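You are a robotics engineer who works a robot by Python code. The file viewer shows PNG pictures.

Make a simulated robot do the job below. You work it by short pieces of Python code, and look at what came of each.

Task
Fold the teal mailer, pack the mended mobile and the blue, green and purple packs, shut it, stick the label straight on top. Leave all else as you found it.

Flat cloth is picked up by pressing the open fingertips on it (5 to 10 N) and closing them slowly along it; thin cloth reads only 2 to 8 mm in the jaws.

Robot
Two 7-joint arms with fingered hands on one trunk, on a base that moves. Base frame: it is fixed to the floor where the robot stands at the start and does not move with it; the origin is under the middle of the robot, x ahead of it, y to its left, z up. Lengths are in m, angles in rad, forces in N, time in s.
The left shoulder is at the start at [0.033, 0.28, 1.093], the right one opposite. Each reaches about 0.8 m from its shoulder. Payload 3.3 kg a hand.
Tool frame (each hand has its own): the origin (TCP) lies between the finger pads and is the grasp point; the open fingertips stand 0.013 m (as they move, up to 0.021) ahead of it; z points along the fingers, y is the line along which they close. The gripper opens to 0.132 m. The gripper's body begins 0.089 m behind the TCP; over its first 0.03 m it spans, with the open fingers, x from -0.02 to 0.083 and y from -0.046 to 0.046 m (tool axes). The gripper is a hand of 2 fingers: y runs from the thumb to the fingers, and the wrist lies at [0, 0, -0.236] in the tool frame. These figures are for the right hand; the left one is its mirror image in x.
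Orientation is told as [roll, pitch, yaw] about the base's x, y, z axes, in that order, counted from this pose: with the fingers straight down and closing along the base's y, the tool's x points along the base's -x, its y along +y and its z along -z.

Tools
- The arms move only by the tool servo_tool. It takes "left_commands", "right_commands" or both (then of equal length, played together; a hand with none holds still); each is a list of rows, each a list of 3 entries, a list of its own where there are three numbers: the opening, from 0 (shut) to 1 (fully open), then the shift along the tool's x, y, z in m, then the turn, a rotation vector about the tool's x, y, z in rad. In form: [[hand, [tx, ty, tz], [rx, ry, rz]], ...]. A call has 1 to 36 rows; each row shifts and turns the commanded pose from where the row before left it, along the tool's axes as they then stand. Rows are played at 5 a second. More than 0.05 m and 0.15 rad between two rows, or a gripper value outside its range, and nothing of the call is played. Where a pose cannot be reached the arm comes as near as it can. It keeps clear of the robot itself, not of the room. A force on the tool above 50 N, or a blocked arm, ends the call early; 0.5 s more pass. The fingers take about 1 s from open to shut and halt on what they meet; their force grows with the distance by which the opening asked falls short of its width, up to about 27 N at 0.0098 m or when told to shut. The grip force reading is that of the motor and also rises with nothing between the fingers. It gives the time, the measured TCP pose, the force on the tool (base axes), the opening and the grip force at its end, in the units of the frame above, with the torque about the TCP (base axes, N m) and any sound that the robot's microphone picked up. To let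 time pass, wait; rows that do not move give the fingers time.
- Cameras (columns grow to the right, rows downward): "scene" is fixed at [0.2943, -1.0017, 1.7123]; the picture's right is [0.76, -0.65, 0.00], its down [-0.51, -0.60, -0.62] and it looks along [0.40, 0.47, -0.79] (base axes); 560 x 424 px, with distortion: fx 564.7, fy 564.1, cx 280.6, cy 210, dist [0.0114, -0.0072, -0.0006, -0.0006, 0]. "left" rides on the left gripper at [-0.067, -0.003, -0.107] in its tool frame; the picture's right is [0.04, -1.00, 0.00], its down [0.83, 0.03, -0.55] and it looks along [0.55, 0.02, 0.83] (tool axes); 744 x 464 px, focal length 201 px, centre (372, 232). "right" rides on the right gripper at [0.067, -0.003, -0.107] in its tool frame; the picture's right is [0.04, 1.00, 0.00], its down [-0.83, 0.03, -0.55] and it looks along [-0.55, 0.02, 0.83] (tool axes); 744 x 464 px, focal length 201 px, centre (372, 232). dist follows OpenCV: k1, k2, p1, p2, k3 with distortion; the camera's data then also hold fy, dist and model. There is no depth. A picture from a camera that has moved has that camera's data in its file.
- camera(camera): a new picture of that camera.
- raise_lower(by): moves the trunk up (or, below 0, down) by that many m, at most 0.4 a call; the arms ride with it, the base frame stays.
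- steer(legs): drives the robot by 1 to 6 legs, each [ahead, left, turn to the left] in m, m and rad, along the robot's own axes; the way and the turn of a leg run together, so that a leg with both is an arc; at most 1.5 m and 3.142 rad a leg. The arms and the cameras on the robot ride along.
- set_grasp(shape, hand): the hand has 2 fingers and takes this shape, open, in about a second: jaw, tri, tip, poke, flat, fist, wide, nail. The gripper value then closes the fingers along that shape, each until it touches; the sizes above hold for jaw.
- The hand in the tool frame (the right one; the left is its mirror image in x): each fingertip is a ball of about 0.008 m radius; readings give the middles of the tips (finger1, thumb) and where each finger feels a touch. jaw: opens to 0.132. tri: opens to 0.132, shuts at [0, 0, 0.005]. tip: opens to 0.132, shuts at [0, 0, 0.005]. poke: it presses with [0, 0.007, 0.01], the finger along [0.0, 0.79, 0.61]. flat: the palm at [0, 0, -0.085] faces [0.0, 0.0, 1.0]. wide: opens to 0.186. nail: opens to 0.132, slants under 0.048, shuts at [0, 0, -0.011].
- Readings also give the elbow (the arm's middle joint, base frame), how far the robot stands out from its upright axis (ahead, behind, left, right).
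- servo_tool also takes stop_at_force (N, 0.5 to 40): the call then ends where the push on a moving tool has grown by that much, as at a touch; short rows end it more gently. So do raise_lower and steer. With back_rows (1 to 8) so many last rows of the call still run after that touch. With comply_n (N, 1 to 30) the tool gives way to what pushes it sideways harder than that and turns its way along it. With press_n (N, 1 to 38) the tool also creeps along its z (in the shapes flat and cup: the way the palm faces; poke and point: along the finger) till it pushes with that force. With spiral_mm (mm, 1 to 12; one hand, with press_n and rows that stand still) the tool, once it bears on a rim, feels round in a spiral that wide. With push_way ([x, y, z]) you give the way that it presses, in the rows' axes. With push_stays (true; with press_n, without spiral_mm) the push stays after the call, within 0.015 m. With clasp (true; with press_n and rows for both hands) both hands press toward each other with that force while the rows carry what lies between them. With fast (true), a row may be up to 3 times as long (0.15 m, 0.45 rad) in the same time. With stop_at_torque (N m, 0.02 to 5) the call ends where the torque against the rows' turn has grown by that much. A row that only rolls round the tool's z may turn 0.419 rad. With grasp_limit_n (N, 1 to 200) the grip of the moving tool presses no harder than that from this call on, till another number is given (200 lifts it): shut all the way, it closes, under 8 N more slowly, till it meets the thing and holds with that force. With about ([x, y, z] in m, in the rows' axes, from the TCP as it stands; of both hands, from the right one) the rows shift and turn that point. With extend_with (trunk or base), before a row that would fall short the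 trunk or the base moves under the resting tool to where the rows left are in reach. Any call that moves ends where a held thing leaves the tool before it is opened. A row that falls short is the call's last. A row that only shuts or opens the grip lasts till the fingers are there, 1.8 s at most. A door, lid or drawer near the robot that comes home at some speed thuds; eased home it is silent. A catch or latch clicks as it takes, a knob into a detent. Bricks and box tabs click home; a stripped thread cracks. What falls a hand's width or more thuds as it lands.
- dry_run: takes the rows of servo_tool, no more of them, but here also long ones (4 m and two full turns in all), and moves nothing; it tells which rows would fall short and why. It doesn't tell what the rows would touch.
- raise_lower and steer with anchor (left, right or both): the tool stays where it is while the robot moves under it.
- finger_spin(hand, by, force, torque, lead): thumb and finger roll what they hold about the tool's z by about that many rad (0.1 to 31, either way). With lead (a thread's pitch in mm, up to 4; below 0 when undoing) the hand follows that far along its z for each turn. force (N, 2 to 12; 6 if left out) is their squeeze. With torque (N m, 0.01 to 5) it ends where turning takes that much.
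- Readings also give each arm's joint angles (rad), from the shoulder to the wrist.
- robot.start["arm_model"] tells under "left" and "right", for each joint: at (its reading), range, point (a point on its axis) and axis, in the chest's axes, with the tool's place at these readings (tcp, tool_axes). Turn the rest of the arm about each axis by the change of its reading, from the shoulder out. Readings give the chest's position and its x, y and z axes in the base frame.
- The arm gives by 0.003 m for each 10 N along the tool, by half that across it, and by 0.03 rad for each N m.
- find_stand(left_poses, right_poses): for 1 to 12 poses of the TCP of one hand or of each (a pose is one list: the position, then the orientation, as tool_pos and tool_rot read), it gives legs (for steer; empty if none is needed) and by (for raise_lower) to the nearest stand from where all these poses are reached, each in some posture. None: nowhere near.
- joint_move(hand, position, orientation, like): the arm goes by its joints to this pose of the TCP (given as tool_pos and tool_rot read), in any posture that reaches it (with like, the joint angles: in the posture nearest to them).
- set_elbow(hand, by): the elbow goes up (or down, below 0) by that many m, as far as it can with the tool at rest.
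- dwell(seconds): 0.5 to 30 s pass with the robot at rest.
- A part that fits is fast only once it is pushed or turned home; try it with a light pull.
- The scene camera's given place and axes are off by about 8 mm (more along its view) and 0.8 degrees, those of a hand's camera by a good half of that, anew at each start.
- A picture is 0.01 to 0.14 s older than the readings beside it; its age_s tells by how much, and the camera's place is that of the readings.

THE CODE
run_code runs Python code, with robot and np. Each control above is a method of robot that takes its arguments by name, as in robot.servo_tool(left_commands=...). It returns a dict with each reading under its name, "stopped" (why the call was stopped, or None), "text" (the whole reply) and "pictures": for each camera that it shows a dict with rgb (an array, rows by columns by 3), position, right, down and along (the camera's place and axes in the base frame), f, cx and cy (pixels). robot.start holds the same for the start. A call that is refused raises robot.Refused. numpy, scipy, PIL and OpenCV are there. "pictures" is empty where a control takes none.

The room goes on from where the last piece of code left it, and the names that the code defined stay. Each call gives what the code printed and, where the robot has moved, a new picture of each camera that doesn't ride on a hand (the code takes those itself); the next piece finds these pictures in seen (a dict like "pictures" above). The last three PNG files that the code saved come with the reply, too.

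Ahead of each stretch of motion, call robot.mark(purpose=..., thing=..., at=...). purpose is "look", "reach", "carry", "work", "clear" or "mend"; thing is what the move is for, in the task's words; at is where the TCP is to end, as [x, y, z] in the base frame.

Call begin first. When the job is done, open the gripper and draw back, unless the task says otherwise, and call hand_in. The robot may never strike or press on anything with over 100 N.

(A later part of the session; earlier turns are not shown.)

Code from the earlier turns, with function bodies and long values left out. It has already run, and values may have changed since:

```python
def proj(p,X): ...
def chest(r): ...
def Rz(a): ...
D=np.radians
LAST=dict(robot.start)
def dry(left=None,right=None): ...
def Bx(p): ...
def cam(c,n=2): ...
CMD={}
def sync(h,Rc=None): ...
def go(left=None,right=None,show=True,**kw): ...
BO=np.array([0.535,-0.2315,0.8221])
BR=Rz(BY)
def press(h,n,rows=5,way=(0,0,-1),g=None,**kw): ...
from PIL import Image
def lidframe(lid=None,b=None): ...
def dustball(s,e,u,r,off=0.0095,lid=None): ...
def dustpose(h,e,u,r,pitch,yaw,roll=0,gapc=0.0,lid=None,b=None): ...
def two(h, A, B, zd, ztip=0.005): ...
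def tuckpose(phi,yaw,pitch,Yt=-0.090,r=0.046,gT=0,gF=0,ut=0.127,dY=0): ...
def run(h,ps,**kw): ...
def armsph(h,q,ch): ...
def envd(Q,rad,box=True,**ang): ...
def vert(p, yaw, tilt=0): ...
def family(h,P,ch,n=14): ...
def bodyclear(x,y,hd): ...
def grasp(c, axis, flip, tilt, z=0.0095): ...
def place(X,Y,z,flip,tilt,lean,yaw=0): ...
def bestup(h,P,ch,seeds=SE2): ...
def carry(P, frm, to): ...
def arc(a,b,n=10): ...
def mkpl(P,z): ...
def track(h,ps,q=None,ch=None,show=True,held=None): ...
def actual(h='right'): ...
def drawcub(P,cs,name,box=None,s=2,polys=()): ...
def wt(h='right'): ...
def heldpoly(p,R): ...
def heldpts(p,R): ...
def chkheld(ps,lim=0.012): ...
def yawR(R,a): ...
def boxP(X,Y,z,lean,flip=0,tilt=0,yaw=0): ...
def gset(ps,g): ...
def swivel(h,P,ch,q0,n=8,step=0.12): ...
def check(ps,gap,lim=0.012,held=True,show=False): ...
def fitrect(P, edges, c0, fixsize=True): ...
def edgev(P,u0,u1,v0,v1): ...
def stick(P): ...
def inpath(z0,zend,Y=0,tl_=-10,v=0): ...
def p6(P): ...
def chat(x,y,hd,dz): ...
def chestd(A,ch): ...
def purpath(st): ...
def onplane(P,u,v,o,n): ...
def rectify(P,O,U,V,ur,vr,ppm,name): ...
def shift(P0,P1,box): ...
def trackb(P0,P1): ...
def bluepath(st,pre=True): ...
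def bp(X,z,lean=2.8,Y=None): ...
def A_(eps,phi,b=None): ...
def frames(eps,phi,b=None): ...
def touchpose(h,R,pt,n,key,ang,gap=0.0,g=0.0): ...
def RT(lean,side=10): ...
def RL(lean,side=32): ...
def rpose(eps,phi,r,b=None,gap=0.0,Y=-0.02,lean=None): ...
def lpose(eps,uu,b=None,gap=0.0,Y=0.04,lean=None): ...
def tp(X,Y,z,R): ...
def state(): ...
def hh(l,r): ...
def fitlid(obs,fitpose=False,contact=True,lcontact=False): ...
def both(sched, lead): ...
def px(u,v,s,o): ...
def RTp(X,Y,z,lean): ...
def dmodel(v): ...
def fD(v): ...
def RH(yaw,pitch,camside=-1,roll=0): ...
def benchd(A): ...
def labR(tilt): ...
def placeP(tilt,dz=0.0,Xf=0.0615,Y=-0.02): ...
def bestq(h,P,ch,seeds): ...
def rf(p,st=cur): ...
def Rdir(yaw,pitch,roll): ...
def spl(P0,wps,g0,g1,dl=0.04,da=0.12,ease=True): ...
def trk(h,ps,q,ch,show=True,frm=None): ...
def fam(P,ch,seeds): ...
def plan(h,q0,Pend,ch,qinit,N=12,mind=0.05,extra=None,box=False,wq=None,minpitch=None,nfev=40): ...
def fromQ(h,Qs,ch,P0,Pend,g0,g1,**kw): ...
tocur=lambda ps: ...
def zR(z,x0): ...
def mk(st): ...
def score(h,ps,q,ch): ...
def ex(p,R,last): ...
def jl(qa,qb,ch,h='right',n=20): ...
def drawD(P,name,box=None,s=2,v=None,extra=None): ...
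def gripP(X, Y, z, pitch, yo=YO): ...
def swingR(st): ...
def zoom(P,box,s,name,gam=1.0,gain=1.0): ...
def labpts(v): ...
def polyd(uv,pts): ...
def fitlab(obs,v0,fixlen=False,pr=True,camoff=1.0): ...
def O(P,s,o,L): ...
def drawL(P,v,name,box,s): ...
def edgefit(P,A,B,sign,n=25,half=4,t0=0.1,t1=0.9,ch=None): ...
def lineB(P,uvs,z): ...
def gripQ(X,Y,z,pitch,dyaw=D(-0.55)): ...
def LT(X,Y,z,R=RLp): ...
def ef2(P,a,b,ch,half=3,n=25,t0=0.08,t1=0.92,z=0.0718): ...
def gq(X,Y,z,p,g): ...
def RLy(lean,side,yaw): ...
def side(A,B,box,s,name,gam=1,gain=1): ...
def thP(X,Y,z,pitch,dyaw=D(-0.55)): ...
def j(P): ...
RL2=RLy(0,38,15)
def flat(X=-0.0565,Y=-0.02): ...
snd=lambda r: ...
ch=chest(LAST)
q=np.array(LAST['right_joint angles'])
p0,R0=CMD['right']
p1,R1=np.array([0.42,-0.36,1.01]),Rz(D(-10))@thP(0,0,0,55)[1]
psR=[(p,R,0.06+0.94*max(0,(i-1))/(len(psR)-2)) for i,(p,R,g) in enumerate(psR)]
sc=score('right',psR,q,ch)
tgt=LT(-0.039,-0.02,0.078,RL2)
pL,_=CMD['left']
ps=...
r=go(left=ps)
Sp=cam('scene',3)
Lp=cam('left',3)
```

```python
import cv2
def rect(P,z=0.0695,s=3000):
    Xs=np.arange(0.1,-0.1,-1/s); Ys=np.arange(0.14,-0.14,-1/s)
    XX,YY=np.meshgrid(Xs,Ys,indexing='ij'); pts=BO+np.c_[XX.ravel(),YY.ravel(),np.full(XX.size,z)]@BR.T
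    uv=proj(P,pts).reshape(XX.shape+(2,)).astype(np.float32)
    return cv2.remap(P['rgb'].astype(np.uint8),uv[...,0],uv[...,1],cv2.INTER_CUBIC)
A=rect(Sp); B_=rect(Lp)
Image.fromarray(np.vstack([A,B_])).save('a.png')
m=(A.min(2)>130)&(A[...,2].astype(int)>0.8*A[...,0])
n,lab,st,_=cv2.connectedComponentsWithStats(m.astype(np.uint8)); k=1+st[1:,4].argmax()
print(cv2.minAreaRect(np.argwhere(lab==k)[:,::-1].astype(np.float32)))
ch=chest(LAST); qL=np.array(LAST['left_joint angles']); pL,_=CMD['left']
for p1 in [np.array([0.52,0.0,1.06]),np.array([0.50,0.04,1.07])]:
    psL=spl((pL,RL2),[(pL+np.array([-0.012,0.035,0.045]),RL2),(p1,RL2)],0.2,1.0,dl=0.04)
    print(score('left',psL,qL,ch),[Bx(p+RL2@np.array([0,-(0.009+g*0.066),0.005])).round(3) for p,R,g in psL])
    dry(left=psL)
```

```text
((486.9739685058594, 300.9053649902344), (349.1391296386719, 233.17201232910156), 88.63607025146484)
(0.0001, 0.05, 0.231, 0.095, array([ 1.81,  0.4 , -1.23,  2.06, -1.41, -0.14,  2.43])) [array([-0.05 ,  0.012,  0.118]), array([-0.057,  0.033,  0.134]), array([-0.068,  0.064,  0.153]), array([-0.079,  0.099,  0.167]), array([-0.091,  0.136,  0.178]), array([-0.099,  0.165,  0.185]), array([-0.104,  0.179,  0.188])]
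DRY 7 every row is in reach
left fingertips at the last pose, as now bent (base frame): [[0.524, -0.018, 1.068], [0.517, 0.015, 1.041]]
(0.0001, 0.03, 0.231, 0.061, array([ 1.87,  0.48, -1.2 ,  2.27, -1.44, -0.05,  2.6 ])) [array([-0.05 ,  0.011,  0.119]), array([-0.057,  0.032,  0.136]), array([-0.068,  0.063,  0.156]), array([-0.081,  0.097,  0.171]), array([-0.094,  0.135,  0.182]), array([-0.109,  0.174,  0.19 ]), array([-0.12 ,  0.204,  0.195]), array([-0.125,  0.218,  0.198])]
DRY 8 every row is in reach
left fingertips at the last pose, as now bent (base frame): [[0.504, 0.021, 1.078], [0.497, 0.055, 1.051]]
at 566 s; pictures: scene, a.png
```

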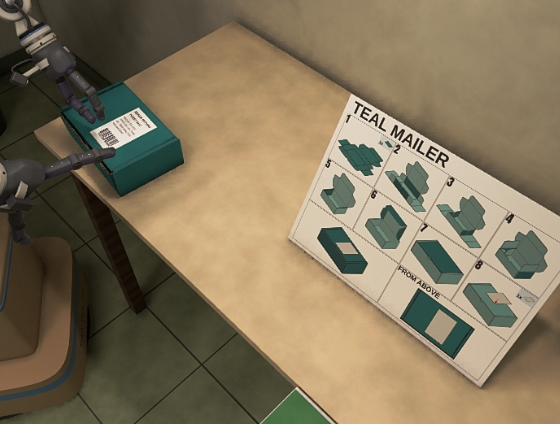

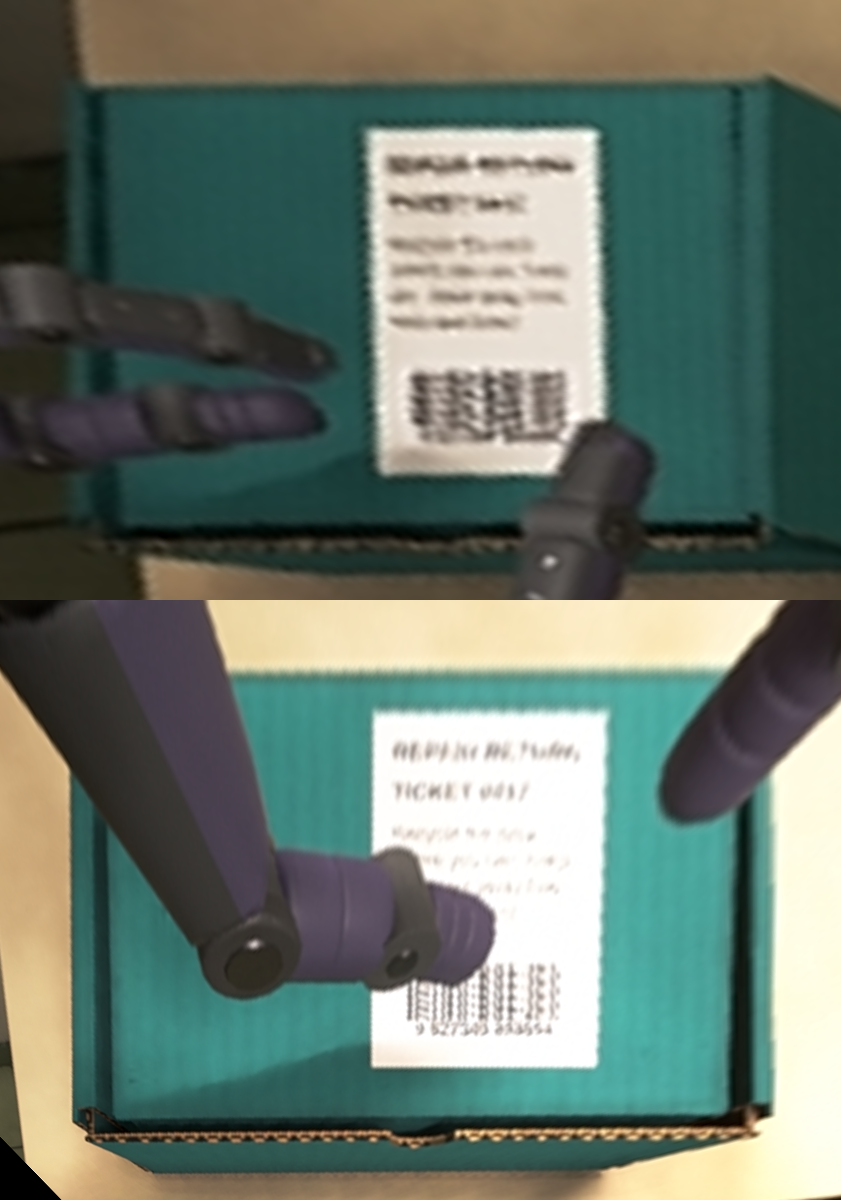

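```python
p1=np.array([0.535,-0.01,1.06])
psL=spl((pL,RL2),[(pL+np.array([-0.008,0.035,0.045]),RL2),(p1,RL2)],0.2,1.0,dl=0.04)
robot.mark(purpose='clear',thing='teal mailer',at=list(map(float,p1)))
r=go(left=psL); print(snd(r)); print(r['text'])
Sp=cam('scene',3); Lp=cam('left',3)
Image.fromarray(Sp['rgb'].astype(np.uint8)).resize((1120,848),Image.BICUBIC).save('a.png')
Image.fromarray(Lp['rgb'].astype(np.uint8)).resize((1116,696),Image.BICUBIC).save('b.png')
Image.fromarray(robot.start['pictures']['scene']['rgb']).resize((1120,848),Image.BICUBIC).save('c.png')
```

```text
t 568.1 stopped: None
  left [0.5346, -0.01, 1.0595] [0.664, -0.001, -2.912] F [0.2, -0.5, -0.1] gap 0.1249 g 0.0 q [ 1.94  0.42 -1.4   2.   -1.25 -0.07  2.4 ]
  > left joints allow a turn about the tool's z of: [5.585, -0.524]
  err left [-0.0004 -0.     -0.0005] 0.005 tips [array([-0.0577,  0.0571,  0.2784]), array([-0.0885,  0.1669,  0.1892])]
[]
t: 568.1
left_tool_pos: [0.5346, -0.01, 1.0595]
left_tool_rot: [0.664, -0.001, -2.912]
left_force: [0.2, -0.5, -0.1]
left_torque: [0.03, 0.03, -0.03]
left_finger_gap: 0.1249
left_grasp_force: 0.0
left_shape: jaw
left_fingertips: [[0.0004, 0.0731, 0.0051], [-0.0002, -0.0717, 0.0051]]
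left_joint angles: [1.939, 0.422, -1.4, 2.004, -1.253, -0.073, 2.398]
left_elbow: [0.5746, 0.355, 1.2639]
right_tool_pos: [0.4201, -0.3593, 1.0121]
right_tool_rot: [0.624, 0.172, -1.655]
right_force: [-0.2, -0.5, -0.4]
right_torque: [0.03, 0.01, 0.0]
right_finger_gap: 0.1861
right_grasp_force: 0.1
right_shape: wide
right_fingertips: [[-0.0005, 0.1023, -0.0127], [-0.0004, -0.1024, -0.0153]]
right_joint angles: [1.597, 1.077, -1.157, 1.742, -1.328, 0.056, 1.888]
right_elbow: [0.0511, -0.3829, 1.181]
left joints allow a turn about the tool's z of: [5.585, -0.524]
trunk travel left (down, up): [-0.451, 0.31]
robot x, y, heading: [0.1388, 0.1638, -0.509]
stands out: [0.586, 0.31, 0.431, 0.596]
chest position: [0.1531, 0.1608, 1.1702]
chest axes: [[0.8712, -0.4895, -0.0364], [0.4899, 0.8718, 0.0012], [0.0311, -0.0189, 0.9993]]
at 568 s; pictures: scene, a.png, b.png, c.png
```

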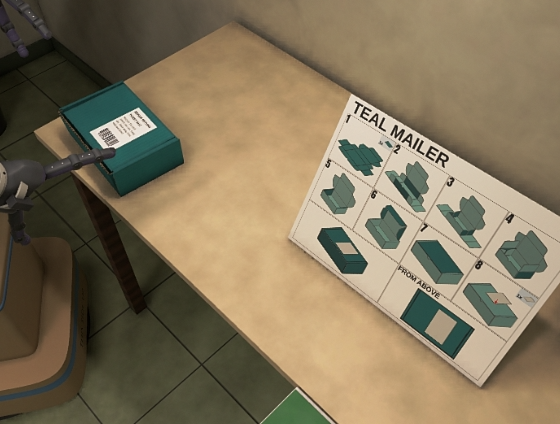

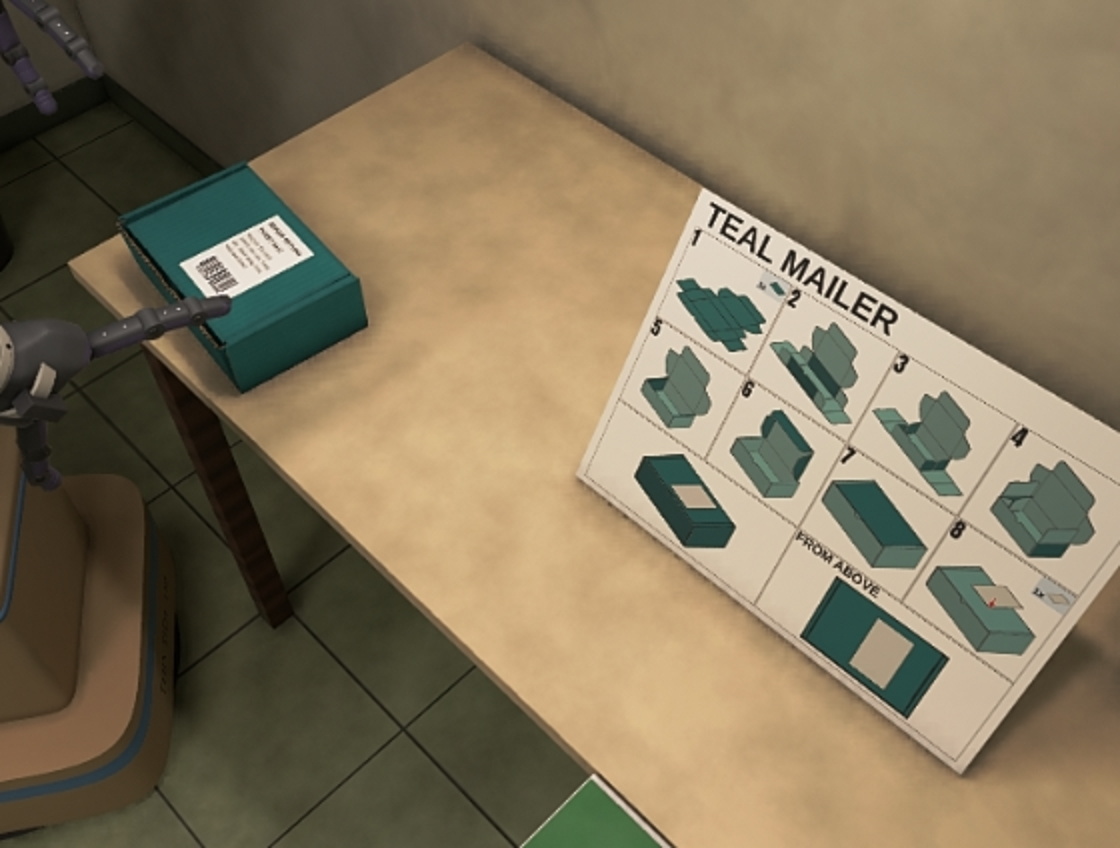

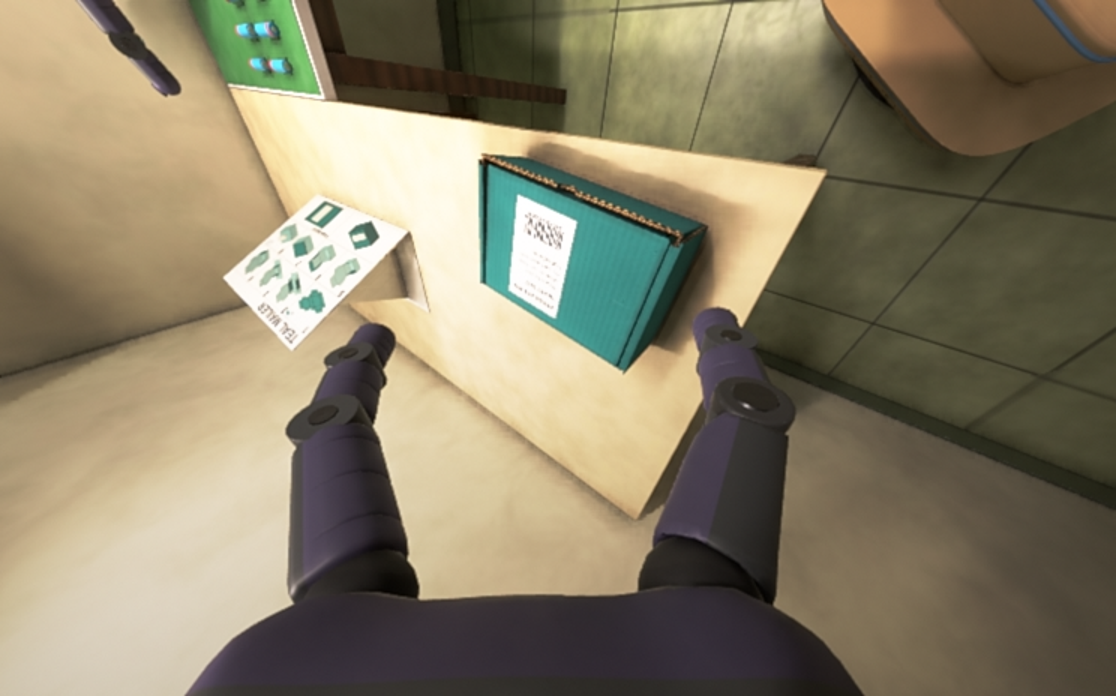

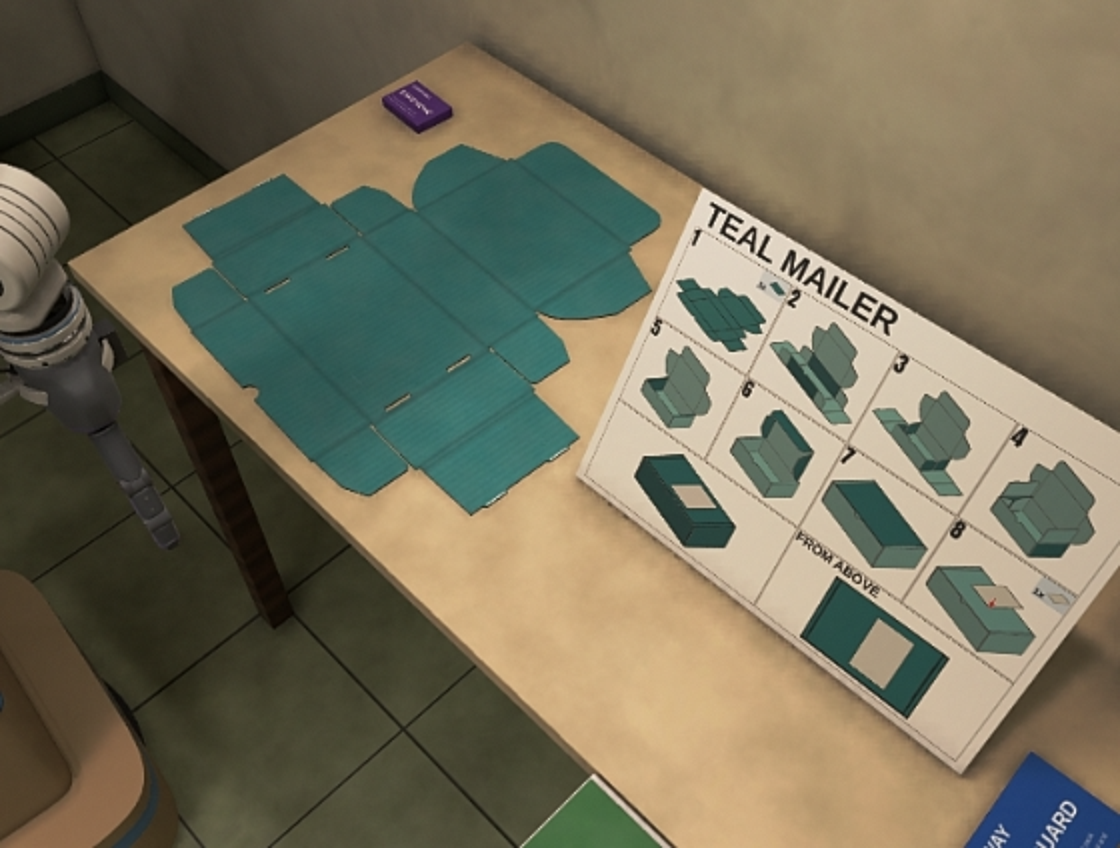

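Request:
hand_in()

```text
Handed in.
```

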